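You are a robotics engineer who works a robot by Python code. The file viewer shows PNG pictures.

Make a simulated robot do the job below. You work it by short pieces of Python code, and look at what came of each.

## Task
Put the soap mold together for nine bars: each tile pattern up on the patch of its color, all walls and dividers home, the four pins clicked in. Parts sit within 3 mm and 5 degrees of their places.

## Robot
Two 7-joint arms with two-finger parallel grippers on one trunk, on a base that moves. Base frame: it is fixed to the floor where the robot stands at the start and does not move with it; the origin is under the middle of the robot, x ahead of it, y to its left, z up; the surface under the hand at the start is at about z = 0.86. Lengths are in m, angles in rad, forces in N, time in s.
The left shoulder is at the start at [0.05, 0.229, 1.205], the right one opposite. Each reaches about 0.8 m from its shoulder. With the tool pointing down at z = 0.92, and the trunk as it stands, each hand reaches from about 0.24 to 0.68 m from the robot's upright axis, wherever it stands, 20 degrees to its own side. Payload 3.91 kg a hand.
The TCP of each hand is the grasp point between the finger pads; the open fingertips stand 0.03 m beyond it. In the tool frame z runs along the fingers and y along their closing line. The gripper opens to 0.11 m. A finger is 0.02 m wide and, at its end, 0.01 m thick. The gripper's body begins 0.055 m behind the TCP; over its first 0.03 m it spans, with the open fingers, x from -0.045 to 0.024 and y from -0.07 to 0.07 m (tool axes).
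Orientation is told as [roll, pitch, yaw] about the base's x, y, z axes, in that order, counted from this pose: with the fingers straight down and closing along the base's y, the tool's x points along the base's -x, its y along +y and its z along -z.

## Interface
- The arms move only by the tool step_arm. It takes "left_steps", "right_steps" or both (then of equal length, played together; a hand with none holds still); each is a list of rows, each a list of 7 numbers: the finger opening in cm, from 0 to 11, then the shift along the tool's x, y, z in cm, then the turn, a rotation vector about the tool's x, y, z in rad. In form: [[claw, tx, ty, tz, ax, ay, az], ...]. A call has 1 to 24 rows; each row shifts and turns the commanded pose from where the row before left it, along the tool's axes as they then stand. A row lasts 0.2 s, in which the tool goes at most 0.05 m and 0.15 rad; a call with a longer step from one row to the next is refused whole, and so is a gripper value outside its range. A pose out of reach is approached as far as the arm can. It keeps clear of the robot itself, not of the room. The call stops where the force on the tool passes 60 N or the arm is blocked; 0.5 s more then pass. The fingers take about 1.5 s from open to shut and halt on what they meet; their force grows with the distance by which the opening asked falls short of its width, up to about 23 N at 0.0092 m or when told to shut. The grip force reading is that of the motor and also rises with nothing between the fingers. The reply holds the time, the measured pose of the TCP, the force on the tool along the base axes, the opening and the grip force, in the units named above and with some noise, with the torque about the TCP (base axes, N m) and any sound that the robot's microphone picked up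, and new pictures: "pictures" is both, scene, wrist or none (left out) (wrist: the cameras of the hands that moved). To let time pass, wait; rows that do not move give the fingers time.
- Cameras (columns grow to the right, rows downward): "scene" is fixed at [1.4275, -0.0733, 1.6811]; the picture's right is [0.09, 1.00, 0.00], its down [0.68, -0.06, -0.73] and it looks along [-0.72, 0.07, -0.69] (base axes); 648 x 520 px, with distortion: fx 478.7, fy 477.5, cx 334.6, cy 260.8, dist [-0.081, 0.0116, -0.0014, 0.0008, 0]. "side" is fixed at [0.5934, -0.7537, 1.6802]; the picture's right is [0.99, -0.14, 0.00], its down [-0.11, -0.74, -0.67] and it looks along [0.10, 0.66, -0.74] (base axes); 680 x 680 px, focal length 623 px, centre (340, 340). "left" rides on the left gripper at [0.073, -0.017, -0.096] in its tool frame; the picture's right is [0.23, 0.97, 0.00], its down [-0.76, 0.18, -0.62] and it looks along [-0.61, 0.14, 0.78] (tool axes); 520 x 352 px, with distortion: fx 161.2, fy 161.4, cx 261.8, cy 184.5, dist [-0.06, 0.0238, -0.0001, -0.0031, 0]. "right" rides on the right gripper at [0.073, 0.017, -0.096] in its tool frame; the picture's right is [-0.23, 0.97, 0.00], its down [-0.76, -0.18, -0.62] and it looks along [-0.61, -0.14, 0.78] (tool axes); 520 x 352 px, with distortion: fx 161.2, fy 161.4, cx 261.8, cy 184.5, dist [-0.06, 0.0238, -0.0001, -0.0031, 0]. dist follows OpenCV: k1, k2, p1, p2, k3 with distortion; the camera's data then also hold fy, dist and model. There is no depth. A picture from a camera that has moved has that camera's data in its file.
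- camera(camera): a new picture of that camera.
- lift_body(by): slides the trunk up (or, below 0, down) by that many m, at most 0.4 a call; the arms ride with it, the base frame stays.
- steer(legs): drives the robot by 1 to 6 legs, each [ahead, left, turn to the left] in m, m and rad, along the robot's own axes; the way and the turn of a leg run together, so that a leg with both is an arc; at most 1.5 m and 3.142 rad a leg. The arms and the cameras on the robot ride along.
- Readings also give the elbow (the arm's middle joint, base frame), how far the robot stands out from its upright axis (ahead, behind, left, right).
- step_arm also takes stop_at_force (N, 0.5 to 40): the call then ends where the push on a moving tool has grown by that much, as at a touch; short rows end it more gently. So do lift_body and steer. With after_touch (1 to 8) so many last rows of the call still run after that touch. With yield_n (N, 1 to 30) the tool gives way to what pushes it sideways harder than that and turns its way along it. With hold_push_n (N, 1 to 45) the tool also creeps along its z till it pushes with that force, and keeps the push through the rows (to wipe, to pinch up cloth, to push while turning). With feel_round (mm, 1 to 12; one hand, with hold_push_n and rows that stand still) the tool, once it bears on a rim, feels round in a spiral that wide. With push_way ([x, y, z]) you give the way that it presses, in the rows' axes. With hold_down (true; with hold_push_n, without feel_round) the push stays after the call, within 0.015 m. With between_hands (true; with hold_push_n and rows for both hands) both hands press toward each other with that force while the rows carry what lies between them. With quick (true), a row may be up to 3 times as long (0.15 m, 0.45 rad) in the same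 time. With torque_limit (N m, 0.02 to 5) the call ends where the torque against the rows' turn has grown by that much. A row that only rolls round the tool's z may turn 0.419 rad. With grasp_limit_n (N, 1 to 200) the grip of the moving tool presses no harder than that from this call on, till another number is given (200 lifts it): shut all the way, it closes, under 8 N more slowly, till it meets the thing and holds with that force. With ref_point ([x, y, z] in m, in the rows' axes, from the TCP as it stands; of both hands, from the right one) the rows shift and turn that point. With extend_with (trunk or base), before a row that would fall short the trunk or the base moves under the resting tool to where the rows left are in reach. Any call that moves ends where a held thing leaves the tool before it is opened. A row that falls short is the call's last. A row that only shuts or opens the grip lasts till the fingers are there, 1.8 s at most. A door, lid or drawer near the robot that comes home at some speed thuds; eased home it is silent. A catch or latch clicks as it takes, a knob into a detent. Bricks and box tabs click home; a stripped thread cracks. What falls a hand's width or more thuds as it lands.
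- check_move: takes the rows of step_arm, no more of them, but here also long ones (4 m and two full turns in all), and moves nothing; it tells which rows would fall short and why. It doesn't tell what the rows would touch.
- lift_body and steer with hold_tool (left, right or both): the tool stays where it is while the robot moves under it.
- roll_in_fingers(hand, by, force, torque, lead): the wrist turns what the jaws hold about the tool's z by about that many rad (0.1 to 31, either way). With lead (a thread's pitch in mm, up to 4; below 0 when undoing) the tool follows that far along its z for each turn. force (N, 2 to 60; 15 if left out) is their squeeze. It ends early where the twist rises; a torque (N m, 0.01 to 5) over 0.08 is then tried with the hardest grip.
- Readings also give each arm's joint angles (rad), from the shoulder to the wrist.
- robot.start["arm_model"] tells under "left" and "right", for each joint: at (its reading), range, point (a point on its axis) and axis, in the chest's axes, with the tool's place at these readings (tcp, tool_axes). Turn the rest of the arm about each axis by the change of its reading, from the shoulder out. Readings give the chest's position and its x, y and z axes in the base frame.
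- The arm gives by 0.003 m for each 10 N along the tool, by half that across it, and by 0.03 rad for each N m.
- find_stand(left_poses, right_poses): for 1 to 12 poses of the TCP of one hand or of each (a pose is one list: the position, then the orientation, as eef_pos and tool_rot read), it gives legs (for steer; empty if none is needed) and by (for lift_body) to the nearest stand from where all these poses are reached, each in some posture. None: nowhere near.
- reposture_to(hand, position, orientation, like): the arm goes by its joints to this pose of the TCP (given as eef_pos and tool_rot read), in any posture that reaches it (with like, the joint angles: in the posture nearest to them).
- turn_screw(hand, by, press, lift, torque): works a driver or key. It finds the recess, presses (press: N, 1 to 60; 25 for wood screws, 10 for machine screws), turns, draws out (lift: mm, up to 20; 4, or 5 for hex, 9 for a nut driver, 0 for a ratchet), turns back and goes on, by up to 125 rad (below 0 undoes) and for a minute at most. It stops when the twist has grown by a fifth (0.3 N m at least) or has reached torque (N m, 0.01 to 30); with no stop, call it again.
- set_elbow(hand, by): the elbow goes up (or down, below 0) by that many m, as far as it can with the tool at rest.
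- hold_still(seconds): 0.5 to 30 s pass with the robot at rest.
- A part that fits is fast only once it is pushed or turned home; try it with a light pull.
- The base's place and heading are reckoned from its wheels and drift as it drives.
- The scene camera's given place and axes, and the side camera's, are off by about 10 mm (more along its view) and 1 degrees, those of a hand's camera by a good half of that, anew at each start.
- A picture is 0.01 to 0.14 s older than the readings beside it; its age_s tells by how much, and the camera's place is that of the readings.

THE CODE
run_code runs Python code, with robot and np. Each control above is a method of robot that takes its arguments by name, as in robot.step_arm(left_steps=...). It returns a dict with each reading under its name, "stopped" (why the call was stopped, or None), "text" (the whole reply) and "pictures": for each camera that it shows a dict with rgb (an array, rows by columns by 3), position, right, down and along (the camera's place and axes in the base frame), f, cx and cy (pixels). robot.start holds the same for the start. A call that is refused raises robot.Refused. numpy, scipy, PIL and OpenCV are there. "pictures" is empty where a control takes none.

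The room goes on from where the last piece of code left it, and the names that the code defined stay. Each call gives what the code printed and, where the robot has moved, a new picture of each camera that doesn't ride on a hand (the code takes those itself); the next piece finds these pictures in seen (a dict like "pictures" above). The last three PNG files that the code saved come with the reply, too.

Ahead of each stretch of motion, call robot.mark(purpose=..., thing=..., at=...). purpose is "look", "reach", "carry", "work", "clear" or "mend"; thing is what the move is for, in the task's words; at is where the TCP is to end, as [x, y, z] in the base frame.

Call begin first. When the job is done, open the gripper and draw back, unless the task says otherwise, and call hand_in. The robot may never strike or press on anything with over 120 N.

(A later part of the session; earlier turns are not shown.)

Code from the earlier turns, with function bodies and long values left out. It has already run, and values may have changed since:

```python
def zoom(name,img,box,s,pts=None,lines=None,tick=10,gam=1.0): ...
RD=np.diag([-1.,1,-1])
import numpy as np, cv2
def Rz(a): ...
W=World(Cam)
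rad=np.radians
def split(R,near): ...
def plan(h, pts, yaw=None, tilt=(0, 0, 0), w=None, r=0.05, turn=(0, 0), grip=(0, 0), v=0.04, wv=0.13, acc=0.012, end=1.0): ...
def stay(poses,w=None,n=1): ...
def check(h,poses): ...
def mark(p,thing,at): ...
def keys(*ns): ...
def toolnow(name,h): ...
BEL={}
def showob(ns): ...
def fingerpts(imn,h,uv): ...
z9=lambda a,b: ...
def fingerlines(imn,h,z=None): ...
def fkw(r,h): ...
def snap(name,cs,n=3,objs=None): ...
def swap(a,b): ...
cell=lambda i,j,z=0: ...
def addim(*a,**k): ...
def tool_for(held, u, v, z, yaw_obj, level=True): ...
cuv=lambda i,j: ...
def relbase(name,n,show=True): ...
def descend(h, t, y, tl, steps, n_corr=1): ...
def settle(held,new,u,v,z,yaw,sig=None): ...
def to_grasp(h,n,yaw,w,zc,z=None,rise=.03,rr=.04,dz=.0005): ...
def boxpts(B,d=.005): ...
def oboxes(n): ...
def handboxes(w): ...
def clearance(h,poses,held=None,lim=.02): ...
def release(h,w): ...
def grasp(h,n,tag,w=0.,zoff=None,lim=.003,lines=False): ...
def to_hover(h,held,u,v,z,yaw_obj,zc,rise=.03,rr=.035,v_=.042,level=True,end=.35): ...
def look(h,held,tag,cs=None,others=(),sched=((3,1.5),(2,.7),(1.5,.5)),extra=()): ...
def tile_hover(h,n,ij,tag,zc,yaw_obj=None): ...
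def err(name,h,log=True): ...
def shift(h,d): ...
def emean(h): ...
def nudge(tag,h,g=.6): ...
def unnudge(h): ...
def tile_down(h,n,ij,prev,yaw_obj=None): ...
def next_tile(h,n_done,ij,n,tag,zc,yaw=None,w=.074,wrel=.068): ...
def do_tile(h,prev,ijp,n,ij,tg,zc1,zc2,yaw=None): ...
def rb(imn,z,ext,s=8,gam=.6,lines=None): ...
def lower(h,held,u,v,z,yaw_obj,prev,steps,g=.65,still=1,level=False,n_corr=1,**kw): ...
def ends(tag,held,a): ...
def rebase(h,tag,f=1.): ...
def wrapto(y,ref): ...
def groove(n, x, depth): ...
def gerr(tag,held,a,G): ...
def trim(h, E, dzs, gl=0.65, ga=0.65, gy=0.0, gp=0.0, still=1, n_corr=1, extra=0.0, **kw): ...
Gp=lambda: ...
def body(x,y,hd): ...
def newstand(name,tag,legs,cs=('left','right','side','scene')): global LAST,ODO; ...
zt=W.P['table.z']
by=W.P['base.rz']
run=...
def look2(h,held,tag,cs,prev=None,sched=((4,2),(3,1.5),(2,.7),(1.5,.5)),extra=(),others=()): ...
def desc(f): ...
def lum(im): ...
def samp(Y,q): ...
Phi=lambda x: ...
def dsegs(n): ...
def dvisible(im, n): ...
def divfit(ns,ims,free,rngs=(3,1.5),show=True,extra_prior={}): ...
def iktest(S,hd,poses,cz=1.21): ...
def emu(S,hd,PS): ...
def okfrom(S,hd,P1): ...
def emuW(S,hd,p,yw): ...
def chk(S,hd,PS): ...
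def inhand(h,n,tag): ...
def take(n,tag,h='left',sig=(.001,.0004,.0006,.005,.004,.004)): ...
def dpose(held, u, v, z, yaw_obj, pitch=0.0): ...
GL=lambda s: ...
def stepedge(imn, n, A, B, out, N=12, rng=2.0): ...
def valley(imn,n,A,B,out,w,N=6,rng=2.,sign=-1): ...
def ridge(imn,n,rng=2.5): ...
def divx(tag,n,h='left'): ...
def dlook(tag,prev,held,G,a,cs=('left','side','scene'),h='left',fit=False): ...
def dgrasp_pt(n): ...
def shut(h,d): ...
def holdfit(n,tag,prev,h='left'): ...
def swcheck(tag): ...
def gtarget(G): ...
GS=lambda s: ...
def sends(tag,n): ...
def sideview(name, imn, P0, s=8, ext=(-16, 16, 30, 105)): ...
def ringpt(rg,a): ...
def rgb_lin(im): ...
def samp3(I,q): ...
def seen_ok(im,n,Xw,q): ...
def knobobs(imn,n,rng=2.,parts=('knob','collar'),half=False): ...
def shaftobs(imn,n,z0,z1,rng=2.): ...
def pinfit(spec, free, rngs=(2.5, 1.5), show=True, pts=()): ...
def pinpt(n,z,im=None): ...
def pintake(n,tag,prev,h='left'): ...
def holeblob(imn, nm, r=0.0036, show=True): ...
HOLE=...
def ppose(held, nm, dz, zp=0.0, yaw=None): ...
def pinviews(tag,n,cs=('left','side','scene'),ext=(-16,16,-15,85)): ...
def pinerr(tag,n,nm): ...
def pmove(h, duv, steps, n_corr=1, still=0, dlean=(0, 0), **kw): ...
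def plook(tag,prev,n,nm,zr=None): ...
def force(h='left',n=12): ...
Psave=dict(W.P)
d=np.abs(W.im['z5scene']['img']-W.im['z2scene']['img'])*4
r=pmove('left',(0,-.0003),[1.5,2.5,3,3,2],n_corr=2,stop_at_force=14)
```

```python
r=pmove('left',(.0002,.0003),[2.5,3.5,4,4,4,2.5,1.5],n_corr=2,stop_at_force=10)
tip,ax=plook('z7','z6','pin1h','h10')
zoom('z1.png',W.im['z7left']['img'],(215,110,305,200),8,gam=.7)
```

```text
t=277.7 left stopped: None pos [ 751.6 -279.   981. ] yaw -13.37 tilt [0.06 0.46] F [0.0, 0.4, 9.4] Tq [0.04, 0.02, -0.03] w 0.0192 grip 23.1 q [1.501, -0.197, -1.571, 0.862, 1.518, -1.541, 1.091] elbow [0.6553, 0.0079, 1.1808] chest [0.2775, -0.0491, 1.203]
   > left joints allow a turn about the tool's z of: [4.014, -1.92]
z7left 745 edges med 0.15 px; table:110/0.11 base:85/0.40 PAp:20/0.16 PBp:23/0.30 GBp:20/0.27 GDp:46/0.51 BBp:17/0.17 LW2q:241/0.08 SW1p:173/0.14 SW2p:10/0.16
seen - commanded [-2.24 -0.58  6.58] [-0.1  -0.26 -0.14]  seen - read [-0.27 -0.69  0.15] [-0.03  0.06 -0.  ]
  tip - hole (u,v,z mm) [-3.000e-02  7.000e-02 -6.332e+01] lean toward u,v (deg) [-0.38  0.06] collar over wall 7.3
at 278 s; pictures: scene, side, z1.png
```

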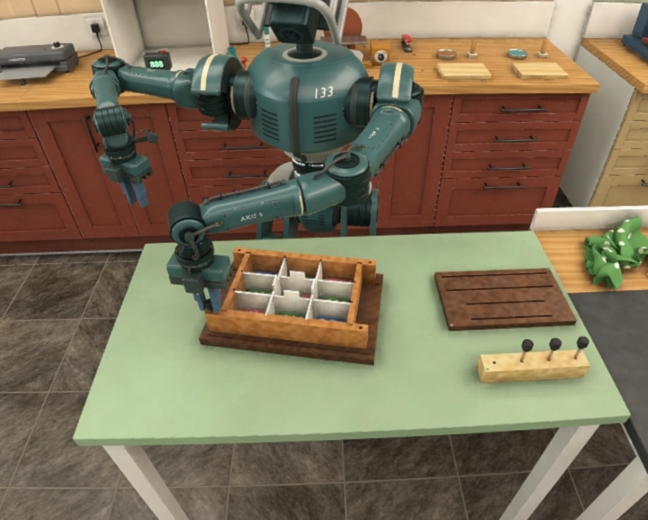

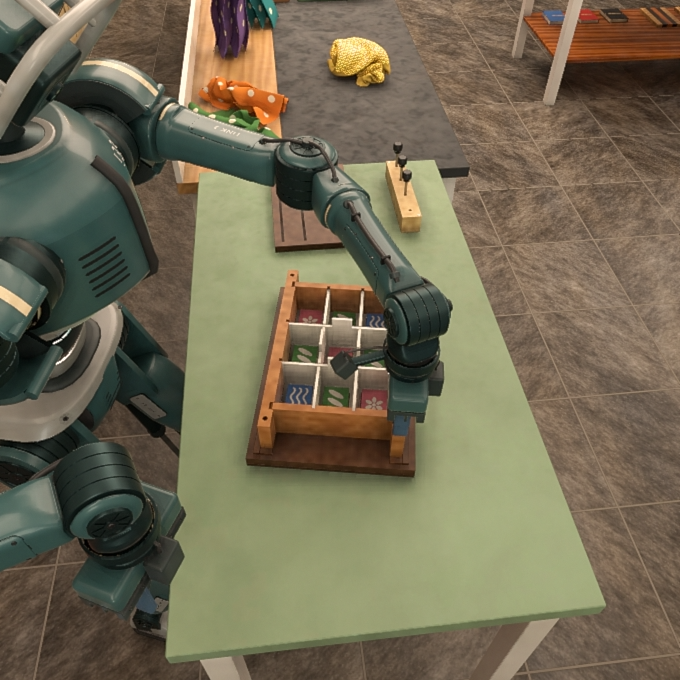

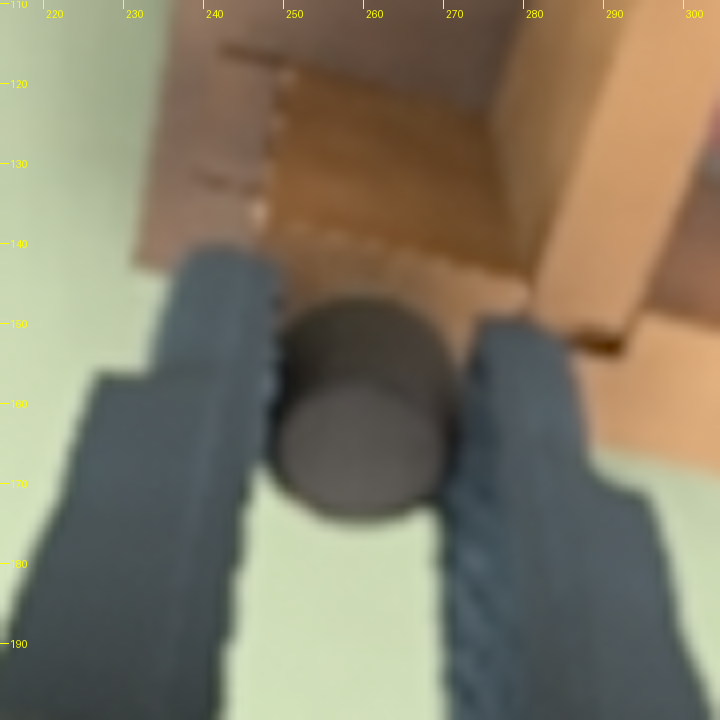

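```python
r=pmove('left',(0,0),[2,2,2,1.5,1.5,1.5,1.5,1.5,1.5,1.5,1.5],stop_at_force=12)
print([l for l in r['text'].split('\n') if not l.startswith(('left','right','t:','trunk','robot','stands','chest'))], [k for k in r if 'sound' in k or 'hear' in k])
tip,ax=plook('z8','z7','pin1h','h10')
zoom('z1.png',W.im['z8left']['img'],(215,110,305,200),8,gam=.7)
```

```text
t=280.4 left stopped: stopped in row 11 (left hand): the force on the tool changed by as much as was asked; the commanded pose now lies on the row's line, as far along as the tool got pos [ 750.3 -279.4  972.2] yaw -13.37 tilt [0.17 0.46] F [0.4, 2.7, 1.4] Tq [0.05, -0.02, 0.02] w 0.0192 grip 22.8 q [1.485, -0.201, -1.573, 0.853, 1.504, -1.532, 1.086] elbow [0.6537, 0.0042, 1.1737] chest [0.2781, -0.0492, 1.2028]
   > left joints allow a turn about the tool's z of: [4.014, -1.92]
   > heard: snap
   > stopped in row 11 (left hand): the force on the tool changed by as much as was asked; the commanded pose now lies on the row's line, as far along as the tool got
['heard: snap', "stopped in row 11 (left hand): the force on the tool changed by as much as was asked; the commanded pose now lies on the row's line, as far along as the tool got"] ['heard']
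z8left 736 edges med 0.15 px; table:105/0.12 base:81/0.27 PAp:20/0.39 PBp:21/0.48 GBp:22/0.38 GDp:42/0.54 BBp:15/0.37 LW2q:249/0.07 SW1p:178/0.16 SW2p:3/0.17
seen - commanded [-1.9  -0.63 -0.35] [-0.05 -0.34 -0.11]  seen - read [ 0.85 -0.39 -0.02] [-0.05 -0.06 -0.01]
  tip - hole (u,v,z mm) [  0.42   0.22 -72.45] lean toward u,v (deg) [-0.44 -0.01] collar over wall -1.9
at 280 s; pictures: scene, side, z1.png
```

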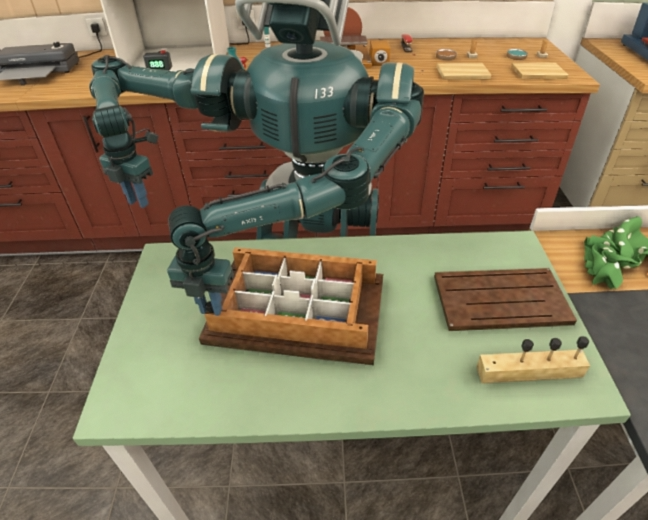

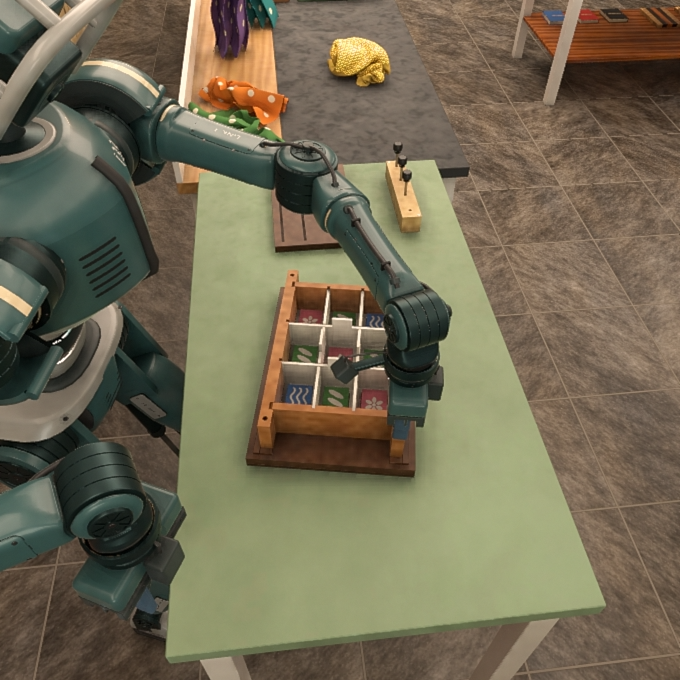

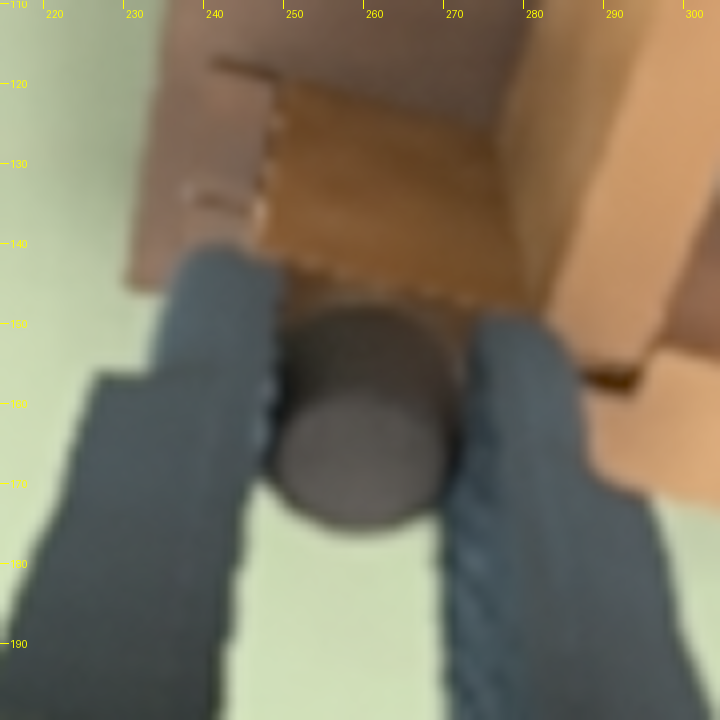

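```python
def pinhome(tag,n,nm,cams=('left',)):
    # place of the knob from its outline, free along the axis; gives the collar's height over the wall
    W.prior[n+'.z']=(W.P[n+'.z'],.003)
    for k in('x','y'): W.prior[n+'.'+k]=(W.P[n+'.'+k],.0002)
    pinfit([(tag+c,n,('knob',),None) for c in cams],[n+'.z',n+'.x',n+'.y'],rngs=(2.5,1.5)); return pinerr(tag,n,nm)
W.prior['pin1h.z']=(W.P['pin1h.z'],.003); P0=dict(W.P); pinhome('z7','pin1h','h10'); W.P.update(P0)
pinhome('z8','pin1h','h10')
mark('work','pin',BEL['left']['t'])
r=pmove('left',(0,.0003),[-1.2,-1.2,-1.2,-1.0],still=2)
look2('left',None,'z9',['left','side','scene'],'z8'); pinhome('z9','pin1h','h10')
```

```text
z7left pin1h knob 20 mean 0.24 rms 0.40
  pin1h.z=-109.58±0.39 pin1h.x=1.13±0.24 pin1h.y=0.64±0.12
  tip - hole (u,v,z mm) [  0.15   0.31 -63.48] lean toward u,v (deg) [-0.38  0.06] collar over wall 7.1
   z8left pin1h knob 16 mean 0.15 rms 0.43
  pin1h.z=-107.88±0.33 pin1h.x=1.02±0.20 pin1h.y=0.59±0.14
  tip - hole (u,v,z mm) [  0.5    0.42 -70.91] lean toward u,v (deg) [-0.44 -0.01] collar over wall -0.3
t=281.6 left stopped: None pos [ 749.8 -279.1  972.3] yaw -13.37 tilt [0.06 0.46] F [2.4, 0.5, -8.0] Tq [-0.03, -0.12, -0.01] w 0.0192 grip 23.2 q [1.485, -0.192, -1.571, 0.873, 1.503, -1.532, 1.096] elbow [0.6546, 0.0085, 1.1778] chest [0.2793, -0.0499, 1.2031]
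   > left joints allow a turn about the tool's z of: [4.014, -1.92]
z9left 733 edges med 0.15 px; table:107/0.11 base:84/0.40 PAp:21/0.19 PBp:21/0.36 GBp:25/0.35 GDp:44/0.54 BBp:12/0.29 LW2q:240/0.10 SW1p:176/0.14 SW2p:3/0.27
seen - commanded [-2.34 -0.84 -4.73] [-0.15 -0.31 -0.16]  seen - read [ 1.11 -0.6   0.09] [0.02 0.01 0.01]
   z9left pin1h knob 17 mean 0.14 rms 0.42
  pin1h.z=-108.00±0.34 pin1h.x=1.10±0.21 pin1h.y=0.73±0.13
  tip - hole (u,v,z mm) [  0.21   0.37 -70.81] lean toward u,v (deg) [-0.44  0.09] collar over wall -0.2
at 282 s; pictures: scene, side
```

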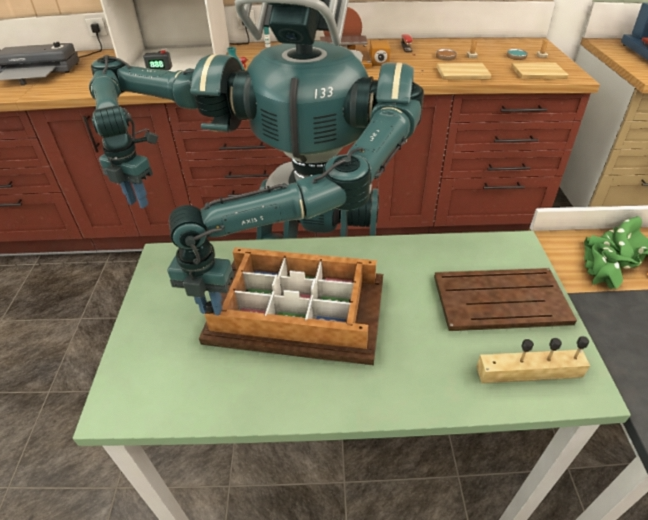

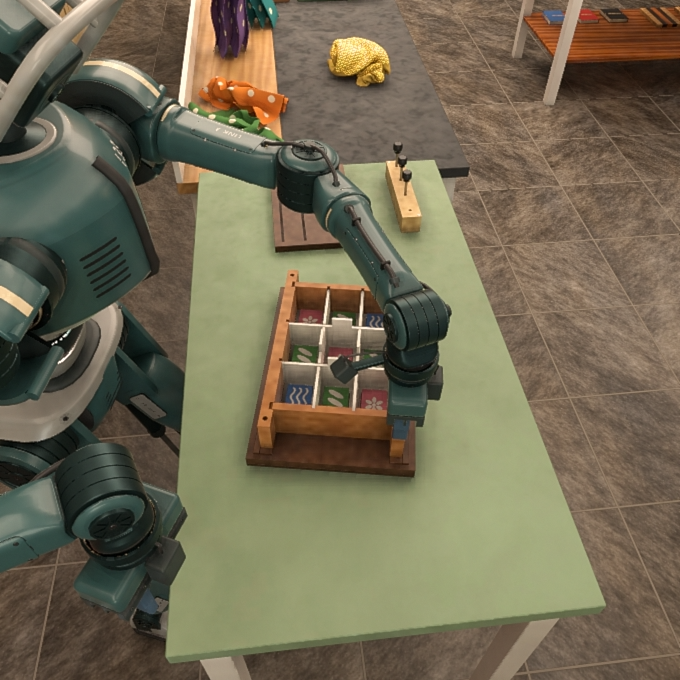

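```python
def pinsettle(held,new,nm):
    c=HOLE[nm]; W.add(new,'pin','base',[c[0],c[1],c[2]-W.P['P.c0'],0,0,0],[.0004,.0004,.003,.005,.005,0]); swap(held,new)
def topin(n,tag,prev):
    b=BEL['left']['t'].copy(); k=pinpt(n,.09); hc=pinpt(n,.022); g=np.array([k[0],k[1]+.6*(hc[1]-k[1]),zt+.109])+[-.0001,.0002,0]
    p=plan('left',[[b[0],b[1],1.022],[g[0],g[1],1.022],g],by,w=.034,r=.03,turn=(.03,.05),v=.045,end=.5)
    print(len(p)); check('left',p); clearance('left',p)
    mark('reach','pin',g); run('left',stay(p,n=1))
    look2('left',None,tag,['left','side','scene'],prev)
    for k in('x','y'): W.prior[n+'.'+k]=(W.P[n+'.'+k],.0005)
    for k in('rx','ry'): W.prior[n+'.'+k]=(W.P[n+'.'+k],.005)
    pinfit([(tag+'left',n,('knob',),(.046,.058))],[n+'.'+k for k in('x','y','rx','ry')],rngs=(2,))
    R,t=toolnow(tag,'left'); U=R@RD; print('knob in hand',(U.T@(pinpt(n,.09)-t)*1e3).round(2),'hole',(U.T@(pinpt(n,.022)-t)*1e3).round(2))
mark('clear','pin',BEL['left']['t']+[0,0,.045]); release('left',.034)
pinsettle('pin1h','pin1p','h10')
topin('pin2','A1','z2')
pinfit([('A1side','pin1p',('knob',),None),('A1scene','pin1p',('knob',),None)],keys('pin1p')[:3]); pinerr('A1','pin1p','h10')
W.report('A1side'); W.report('A1scene')
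zoom('z1.png',W.im['A1side']['img'],(360,390,430,480),9,gam=.8)
zoom('z2.png',W.im['A1scene']['img'],(180,280,250,350),9,gam=.8)
```

```text
21
21 rows: every row is in reach
clearance (row:mm): {'hand-LW2q': '0:10', 'hand-SW1p': '0:10', 'hand-pin1p': '0:6 1:5 2:20', 'hand-pin2': '17:12 18:5 19:5 20:5', 'hand-pin3': '17:19 18:16 19:13 20:10'}
t=287.7 left stopped: None pos [900.3 329.3 965.9] yaw -13.48 tilt [ 0.17 -0.  ] F [0.4, 0.3, 0.8] Tq [0.0, 0.01, 0.0] w 0.0344 grip 0.0 q [1.426, 1.131, -1.504, 1.127, 1.539, -1.487, 0.026] elbow [0.5981, 0.3824, 1.1815] chest [0.2779, -0.0491, 1.2023]
   > left joints allow a turn about the tool's z of: [2.967, -2.967]
A1left 375 edges med 0.10 px; table:152/0.07 block:223/0.14
seen - commanded [-0.97  0.34 -1.42] [ 0.18  0.05 -0.22]  seen - read [ 0.04 -0.84  0.2 ] [ 0.01 -0.02 -0.04]
   A1left pin2 knob 36 mean 0.03 rms 0.12 shaft 4 mean 0.11 rms 0.28
  pin2.x=902.73±0.34 pin2.y=328.56±0.23 pin2.rx=0.88±0.16 pin2.ry=-0.78±0.22
knob in hand [  1.32  -0.98 -17.59] hole [ 2.080e+00  6.000e-02 -8.558e+01]
   A1side pin1p knob 17 mean -0.06 rms 0.30
   A1scene pin1p knob 10 mean -0.01 rms 0.11
  pin1p.x=95.20±0.14 pin1p.y=-153.33±0.17 pin1p.z=-16.01±0.26
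  tip - hole (u,v,z mm) [-5.900e-01 -3.000e-02 -7.021e+01] lean toward u,v (deg) [0. 0.] collar over wall 0.4
A1side 1772 edges med 0.12 px; table:739/0.12 base:290/0.12 PBp:6/0.17 PCp:12/0.12 GAp:6/0.03 GCp:10/0.07 GDp:6/0.16 BAp:1/0.01 BBp:8/0.26 LW1q:161/0.07 LW2q:66/0.12 SW1p:131/0.13 SW2p:74/0.12 rack:166/0.14 block:96/0.09
A1scene 1425 edges med 0.11 px; table:731/0.13 base:161/0.12 PBp:3/0.07 GBp:1/1.67 GCp:4/0.54 GDp:1/1.61 BBp:8/0.54 LW1q:123/0.09 LW2q:116/0.10 SW1p:58/0.08 SW2p:18/0.07 rack:69/0.08 block:132/0.15
at 288 s; pictures: scene, side, z1.png, z2.png
```

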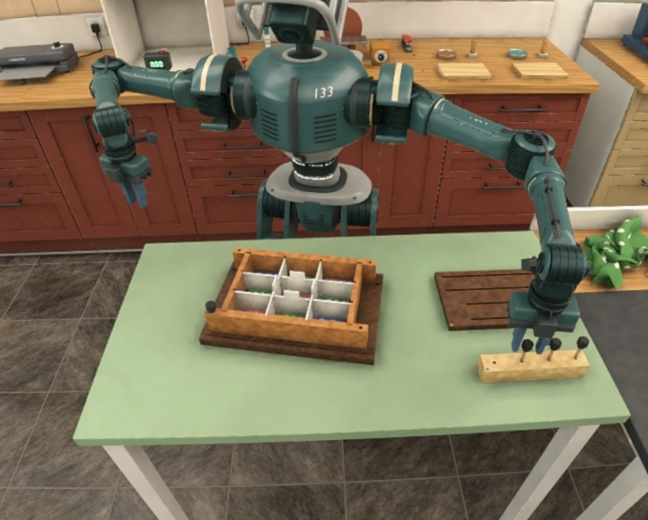

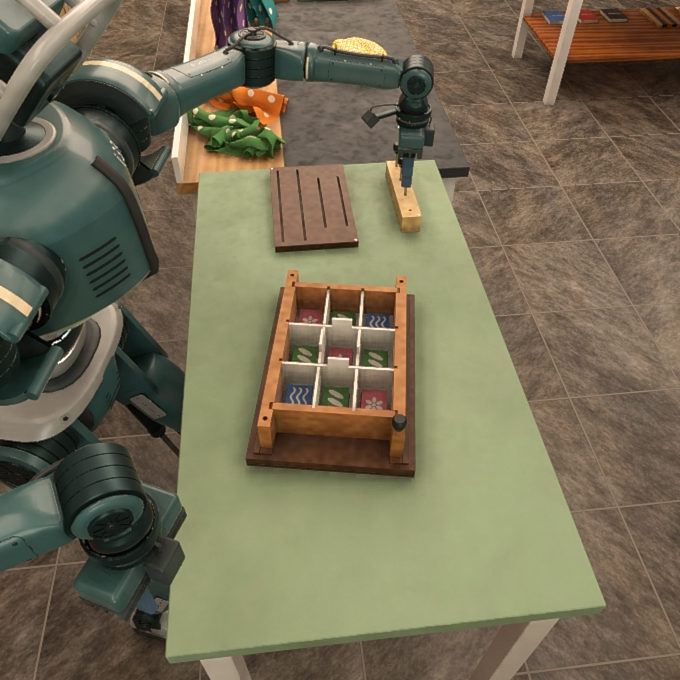

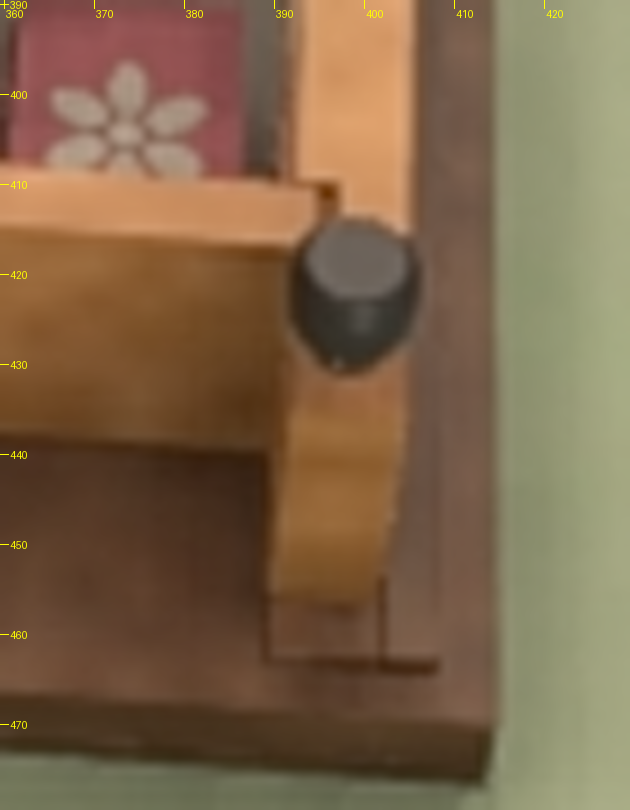

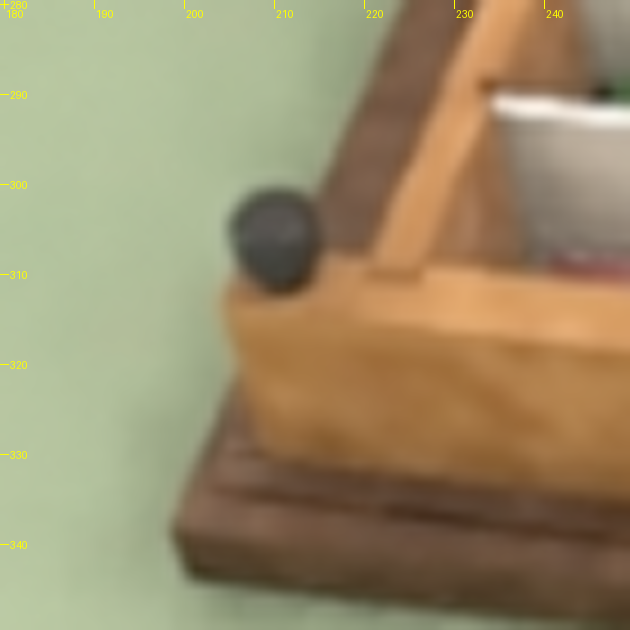

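```python
def shut3(h,d):
    b=BEL[h]; y0,t0=split(b['R'],b['yaw']); tt=b['t']+Rz(y0)@np.array(d)
    return run(h,[(tt,y0,t0,b['w']*.85),(tt,y0,t0,0.)])
shut3('left',(.001,-.0002,.0021)); pintake('pin2','A2','A1')
def pincarry(n,nm,off,dz=.007):
    t,y,tl=ppose(n,nm,dz,zp=W.P['P.tip']); t=t+np.array(off); b=BEL['left']['t'].copy()
    p=plan('left',[[b[0],b[1],1.078],[t[0],t[1],1.078],t],y,tilt=tl,w=0.,r=.03,turn=(.08,.03),v=.046,end=.6,acc=.008)
    print(len(p),t,np.degrees(tl)); check('left',p); clearance('left',p,n); return t,p
t,p=pincarry('pin2h','h00',(.0009,.0006,-.0003))
```

```text
t=288.3 left stopped: None pos [900.5 329.  967.5] yaw -13.54 tilt [-0.4   0.11] F [-0.2, 0.4, 0.0] Tq [0.02, 0.04, -0.02] w 0.0195 grip 23.0 q [1.426, 1.131, -1.499, 1.122, 1.548, -1.491, 0.019] elbow [0.5981, 0.3824, 1.1815] chest [0.278, -0.0491, 1.2023]
   > left joints allow a turn about the tool's z of: [2.967, -2.967]
A2left 379 edges med 0.12 px; table:153/0.08 block:226/0.15
seen - commanded [-1.54  1.09 -2.14] [-0.34  0.1  -0.2 ]  seen - read [ 0.41 -0.22  0.25] [-0.01 -0.05  0.01]
pin2h [   1.93    0.   -108.96] [ 0.   -0.57  0.  ] sd [0. 0. 0. 0. 0. 0.]
   A2left pin2h shaft 4 mean 0.01 rms 0.05
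   A2scene pin2h shaft 5 mean 0.00 rms 0.05
   A2side pin2h shaft 5 mean -0.01 rms 0.08
  pin2h.x=1.91±0.41 pin2h.y=0.36±0.29 pin2h.z=-108.96±0.50 pin2h.rx=-0.07±0.30 pin2h.ry=-0.65±0.42
25 [ 0.56482273 -0.23485947  1.05043694] [ 6.91340627e-02  6.46838420e-01 -1.06225412e-15]
25 rows: every row is in reach
clearance (row:mm): {'hand-pin3': '0:19', 'held-table': '0:5 1:13', 'held-block': '0:-19 1:-19 2:-11 3:13', 'held-D1p': '15:18', 'held-LW1q': '22:12 23:4 24:1', 'held-SW1p': '22:17 23:14 24:13'}
at 288 s; pictures: scene, side
```

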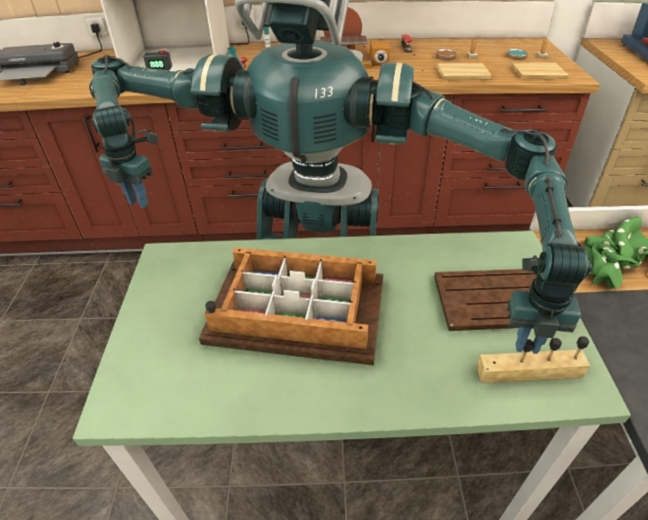

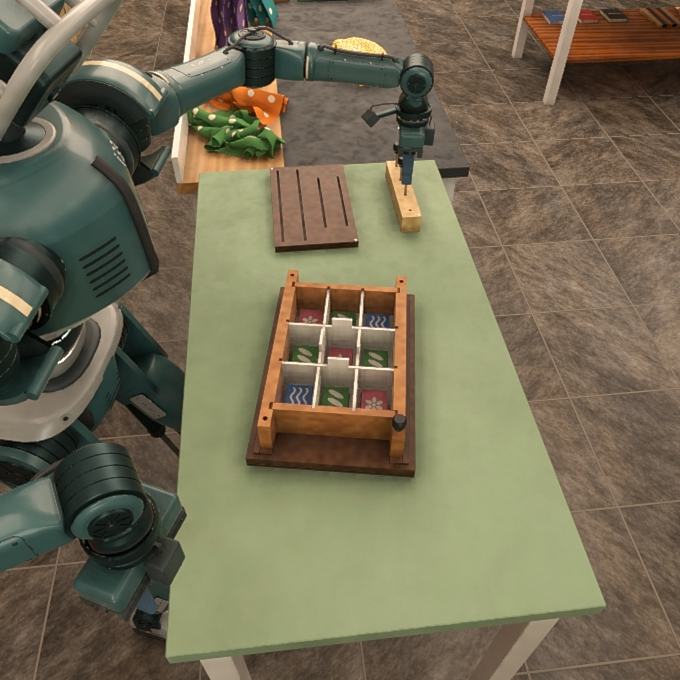

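```python
mark('carry','pin',t-[0,0,.078]); run('left',stay(p,n=1))
def pinhover(tag,prev,n,nm,zs=((.009,.048),)):
    look2('left',None,tag,['left','side','scene'],prev)
    for k,s in(('x',.001),('y',.0006),('z',.0002),('rx',.006),('ry',.008)): W.prior[n+'.'+k]=(W.P[n+'.'+k],s)
    pinfit([(tag+'left',n,None,(.014,.058)),(tag+'scene',n,None,(.012,.06))]+[(tag+'side',n,None,z) for z in zs],keys(n)[:5],rngs=(2,))
    pinviews(tag,n); return pinerr(tag,n,nm)
tip,ax=pinhover('A3','x3','pin2h','h00')
```

```text
t=294.2 left stopped: None pos [ 561.4 -235.3 1049.1] yaw -13.42 tilt [-0.11  0.29] F [-0.5, 0.1, 0.0] Tq [-0.01, 0.0, 0.0] w 0.0195 grip 23.1 q [1.653, -0.063, -1.529, 1.7, 1.66, -1.595, 1.796] elbow [0.6721, 0.0444, 1.2298] chest [0.2792, -0.048, 1.2044]
   > left joints allow a turn about the tool's z of: [4.712, -1.222]
A3left 664 edges med 0.10 px; table:112/0.13 base:28/0.11 PAp:3/0.23 PCp:6/0.12 GCp:3/0.12 BBp:2/1.28 LW1q:170/0.08 LW2q:5/0.11 SW1p:41/0.13 SW2p:74/0.06 rack:111/0.09 block:109/0.13
seen - commanded [-1.9   0.46 -1.06] [-0.2  -0.37 -0.13]  seen - read [1.38 0.65 0.53] [-0.   -0.09 -0.  ]
   A3left pin2h shaft 9 mean -0.02 rms 0.32
   A3scene pin2h shaft 10 mean -0.13 rms 0.03
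   A3side pin2h shaft 4 mean -0.04 rms 0.14
  pin2h.x=2.03±0.20 pin2h.y=0.92±0.31 pin2h.z=-108.95±0.20 pin2h.rx=0.76±0.45 pin2h.ry=-0.41±0.48
pin2h A3left elevation 60
pin2h A3side elevation 51
pin2h A3scene elevation 37
  tip - hole (u,v,z mm) [-0.35  1.07  5.65] lean toward u,v (deg) [-0.17 -0.71] collar over wall 76.3
at 294 s; pictures: scene, side, z1.png
```

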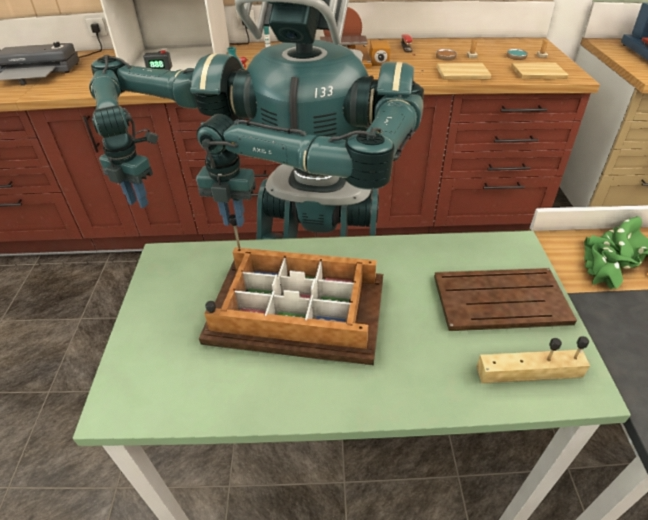

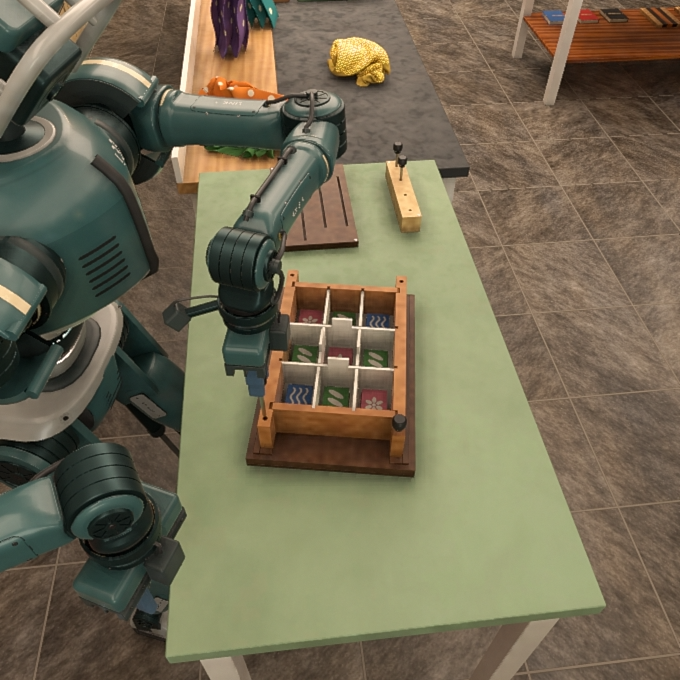

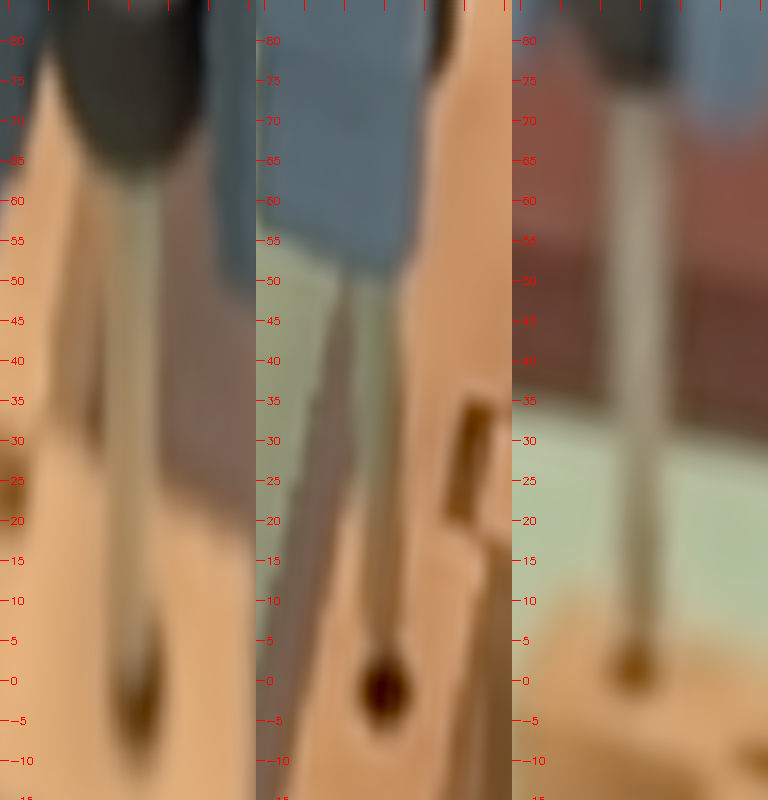

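```python
pmove('left',(.0003,-.0009),[1.2,1.3,1.2,1,1,1.5,2,3,4,5,5,4],n_corr=2,dlean=(rad(.1),rad(.4)),stop_at_force=3.5)
tip,ax=plook('A4','A3','pin2h','h00')
```

```text
t=297.1 left stopped: None pos [ 563.6 -234.4 1020. ] yaw -13.48 tilt [-0.46  0.46] F [-0.1, -0.3, -0.4] Tq [-0.01, 0.03, 0.0] w 0.0195 grip 23.4 q [1.599, -0.058, -1.578, 1.709, 1.604, -1.548, 1.794] elbow [0.6756, 0.0404, 1.2143] chest [0.2792, -0.048, 1.2044]
   > left joints allow a turn about the tool's z of: [4.712, -1.222]
A4left 616 edges med 0.09 px; table:78/0.12 base:68/0.10 PCp:6/0.03 GCp:1/0.15 LW1q:195/0.07 SW1p:36/0.12 SW2p:62/0.07 rack:79/0.10 block:91/0.14
seen - commanded [-1.44  0.6  -1.16] [-0.31 -0.22 -0.18]  seen - read [ 0.3  -0.28 -0.73] [-0.06 -0.04 -0.01]
   left shaft residual px [ 0.45  0.45 -0.1   0.15]
   side shaft residual px [-0.05  0.05  0.1 ]
   scene shaft residual px [-0.05 -0.05 -0.05  0.   -0.05]
  tip - hole (u,v,z mm) [  0.15   0.12 -24.66] lean toward u,v (deg) [ 0.05 -0.17] collar over wall 45.9
at 297 s; pictures: scene, side
```

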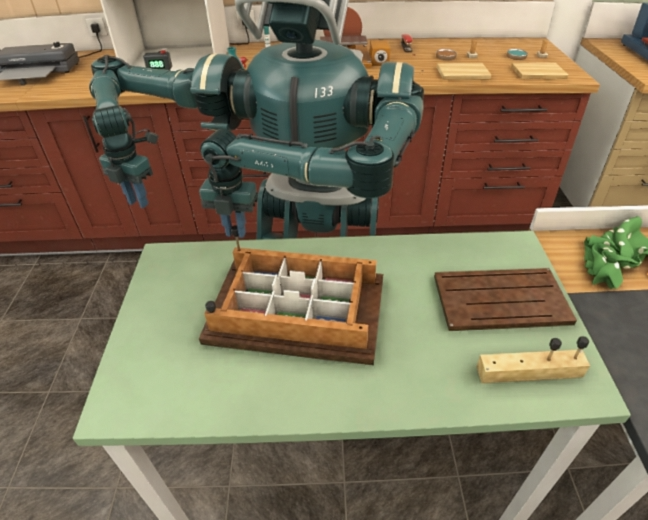

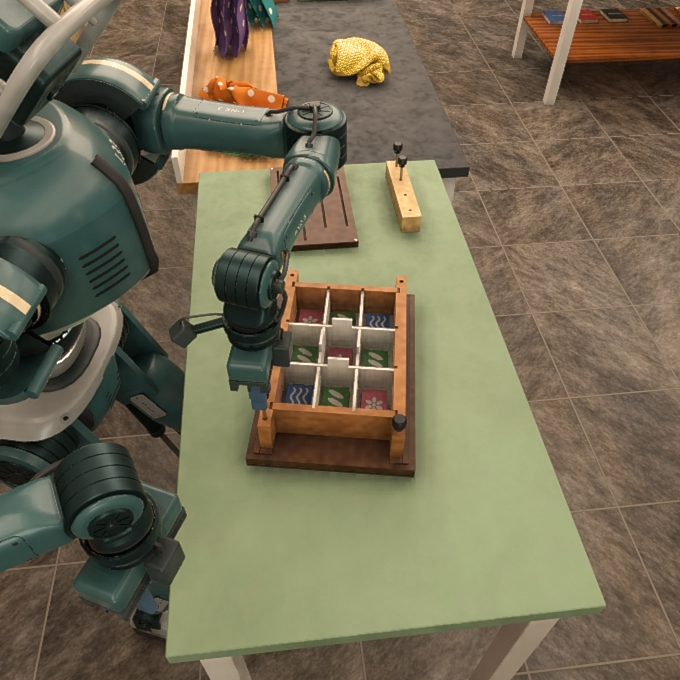

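```python
mark('work','pin',BEL['left']['t']-[0,0,.046])
r=pmove('left',(0,0),[4,5,5,5,5,5,5,4,3,2,2,1.5,1.5,1.3,1.2,1.2,1.2,1.2,1.2],stop_at_force=19); print('heard',r.get('heard'))
look2('left',None,'A5',['left','side','scene'],'A4'); pinhome('A5','pin2h','h00')
zoom('z1.png',W.im['A5left']['img'],(215,110,305,200),8,gam=.7)
```

```text
t=301.6 left stopped: stopped in row 19 (left hand): the force on the tool changed by as much as was asked; the commanded pose now lies on the row's line, as far along as the tool got pos [ 563.8 -234.1  974.2] yaw -13.48 tilt [-0.57  0.57] F [-2.0, 1.3, -0.7] Tq [0.03, 0.08, 0.0] w 0.0195 grip 23.3 q [1.518, -0.059, -1.655, 1.696, 1.517, -1.487, 1.787] elbow [0.6736, 0.0428, 1.1844] chest [0.279, -0.048, 1.2042]
   > left joints allow a turn about the tool's z of: [4.712, -1.222]
   > heard: snap
   > stopped in row 19 (left hand): the force on the tool changed by as much as was asked; the commanded pose now lies on the row's line, as far along as the tool got
heard snap
A5left 697 edges med 0.14 px; table:56/0.17 base:234/0.15 GAp:4/0.23 LW1q:193/0.13 SW1p:24/0.13 SW2p:63/0.07 rack:33/0.19 block:90/0.16
seen - commanded [-1.1   0.38 -1.57] [-0.34 -0.12 -0.29]  seen - read [ 0.26 -0.69 -1.14] [-0.11 -0.08 -0.07]
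   A5left pin2h knob 7 mean 0.13 rms 0.33
  pin2h.z=-109.20±0.38 pin2h.x=2.04±0.20 pin2h.y=2.11±0.16
  tip - hole (u,v,z mm) [  0.39   1.09 -71.37] lean toward u,v (deg) [ 0.14 -0.12] collar over wall -0.8
at 302 s; pictures: scene, side, z1.png
```

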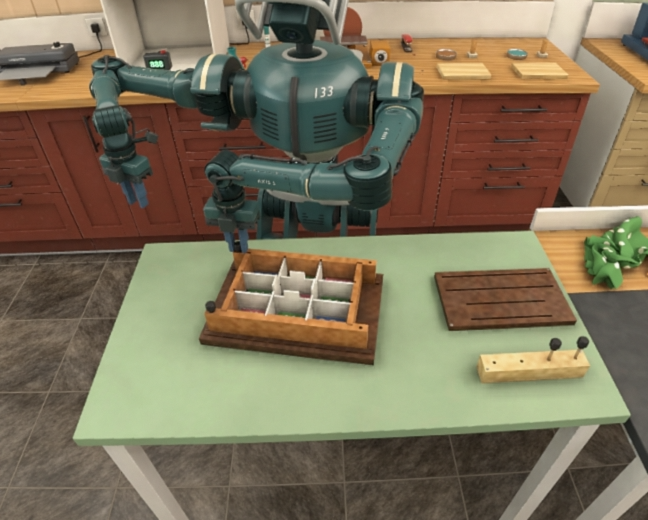

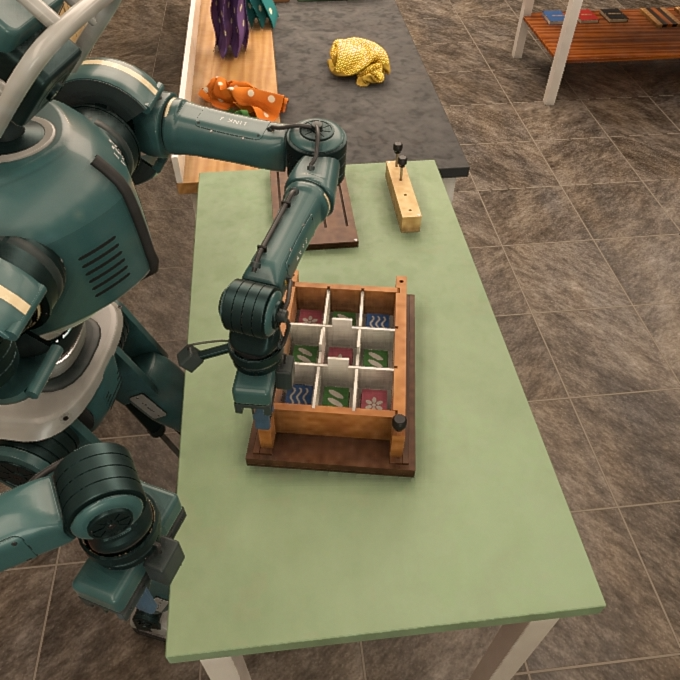

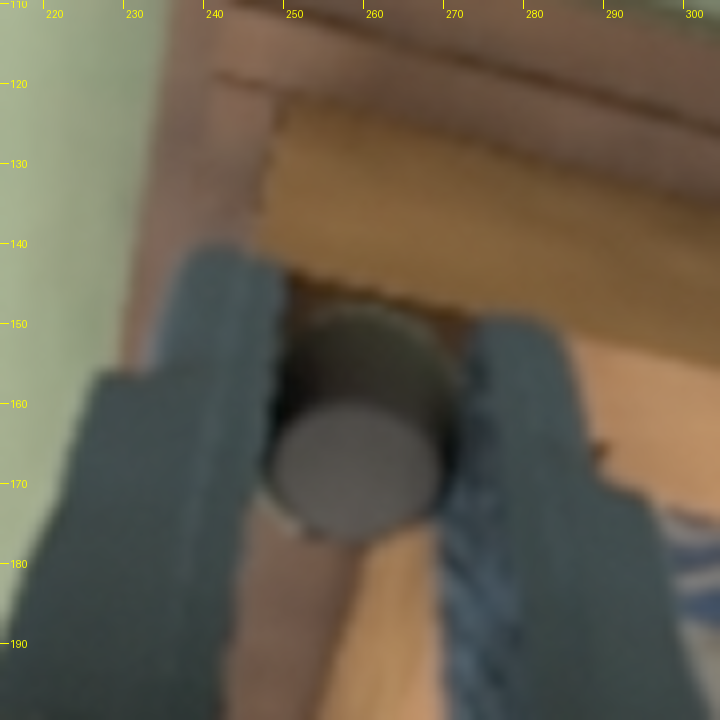

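```python
z0=toolnow('A5','left')[1][2]
r=pmove('left',(-.0003,0),[-1,-1,-.7],still=2)
look2('left',None,'A6',['left','side','scene'],'A5'); print('hand rose by %.2f mm'%((toolnow('A6','left')[1][2]-z0)*1e3))
```

```text
t=302.6 left stopped: None pos [ 563.7 -234.1  974.2] yaw -13.48 tilt [-0.57  0.57] F [-1.2, 0.6, -6.7] Tq [0.0, 0.02, -0.01] w 0.0195 grip 23.7 q [1.518, -0.059, -1.655, 1.698, 1.515, -1.487, 1.791] elbow [0.6736, 0.0428, 1.1844] chest [0.2794, -0.0482, 1.2044]
   > left joints allow a turn about the tool's z of: [4.712, -1.222]
A6left 705 edges med 0.11 px; table:53/0.21 base:238/0.11 GAp:5/0.28 LW1q:197/0.07 SW1p:23/0.21 SW2p:68/0.11 rack:29/0.17 block:92/0.16
seen - commanded [-0.62  0.22 -4.25] [-0.33 -0.14 -0.2 ]  seen - read [ 0.54 -0.79 -1.12] [-0.09 -0.07 -0.01]
hand rose by 0.02 mm
at 303 s; pictures: scene, side
```

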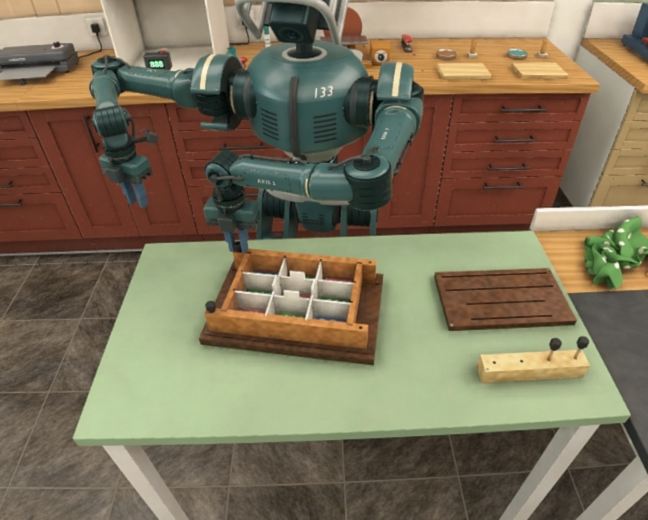

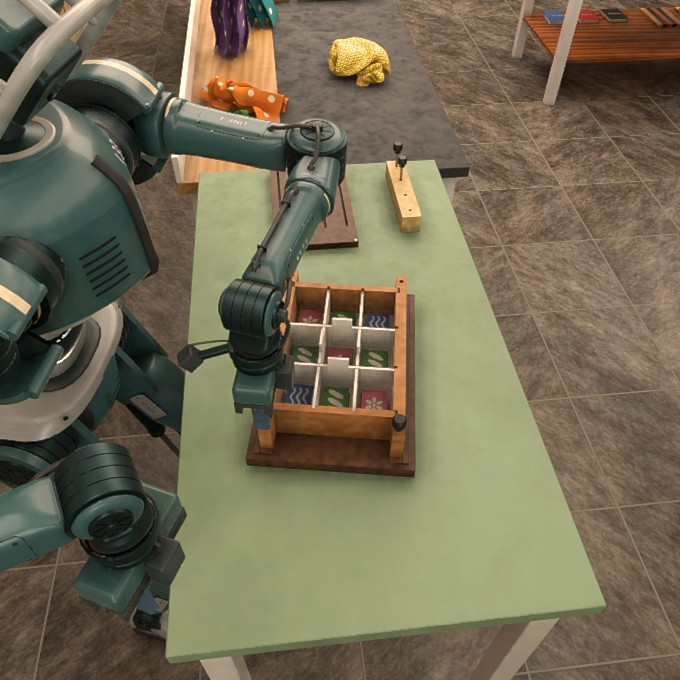

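```python
mark('clear','pin',BEL['left']['t']+[0,0,.045]); release('left',.034)
pinsettle('pin2h','pin2p','h00')
BEL['left']['t']=BEL['left']['t']+np.array([-.0009,.0005,-.0018])
topin('pin3','B1','A2')
pinfit([('B1side','pin2p',('knob',),None),('B1scene','pin2p',('knob',),None)],keys('pin2p')[:3]); pinerr('B1','pin2p','h00')
W.report('B1side')
for nm in('h11','h01'):
    for i in('B1side','B1scene'): holeblob(i,nm)
```

```text
23
23 rows: every row is in reach
clearance (row:mm): {'hand-LW1q': '0:8', 'hand-SW1p': '0:8', 'hand-pin2p': '0:7 1:6 2:19', 'hand-pin3': '19:12 20:5 21:5 22:5', 'hand-pin4': '19:18 20:15 21:12 22:10'}
t=308.7 left stopped: None pos [903.2 383.1 965.8] yaw -13.54 tilt [0. 0.] F [-0.5, -0.3, -0.6] Tq [-0.05, 0.0, -0.02] w 0.0343 grip 0.0 q [1.477, 1.14, -1.595, 0.958, 1.604, -1.456, -0.155] elbow [0.5966, 0.3842, 1.1876] chest [0.2792, -0.048, 1.2041]
   > left joints allow a turn about the tool's z of: [2.793, -3.142]
B1left 396 edges med 0.12 px; table:160/0.09 block:236/0.14
seen - commanded [ 0.21  0.17 -1.49] [-0.07 -0.05 -0.22]  seen - read [0.65 0.13 0.45] [-0.04 -0.07  0.03]
   B1left pin3 knob 34 mean 0.03 rms 0.10 shaft 4 mean -0.03 rms 0.20
  pin3.x=904.72±0.34 pin3.y=383.55±0.23 pin3.rx=0.92±0.16 pin3.ry=-0.48±0.22
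knob in hand [  0.11  -1.18 -17.52] hole [ 3.300e-01  7.000e-02 -8.551e+01]
   B1side pin2p knob 13 mean -0.13 rms 0.32
   B1scene pin2p knob 9 mean 0.05 rms 0.09
  pin2p.x=-95.33±0.15 pin2p.y=-152.84±0.19 pin2p.z=-16.88±0.30
  tip - hole (u,v,z mm) [  0.35   0.21 -70.98] lean toward u,v (deg) [0. 0.] collar over wall -0.4
B1side 1771 edges med 0.12 px; table:744/0.12 base:291/0.12 PBp:6/0.17 PCp:12/0.13 GAp:6/0.06 GCp:11/0.09 GDp:6/0.15 BAp:1/0.04 BBp:8/0.23 LW1q:147/0.08 LW2q:65/0.11 SW1p:131/0.13 SW2p:74/0.13 rack:166/0.14 block:103/0.08
   h11 B1side offset [ 0.05 -0.32] r 3.75 rms 0.034
   h11 B1scene offset [0.23 0.05] r 3.87 rms 0.019
   h01 B1side offset [ 0.01 -0.09] r 3.65 rms 0.032
   h01 B1scene offset [-0.24 -0.25] r 3.81 rms 0.017
at 309 s; pictures: scene, side
```

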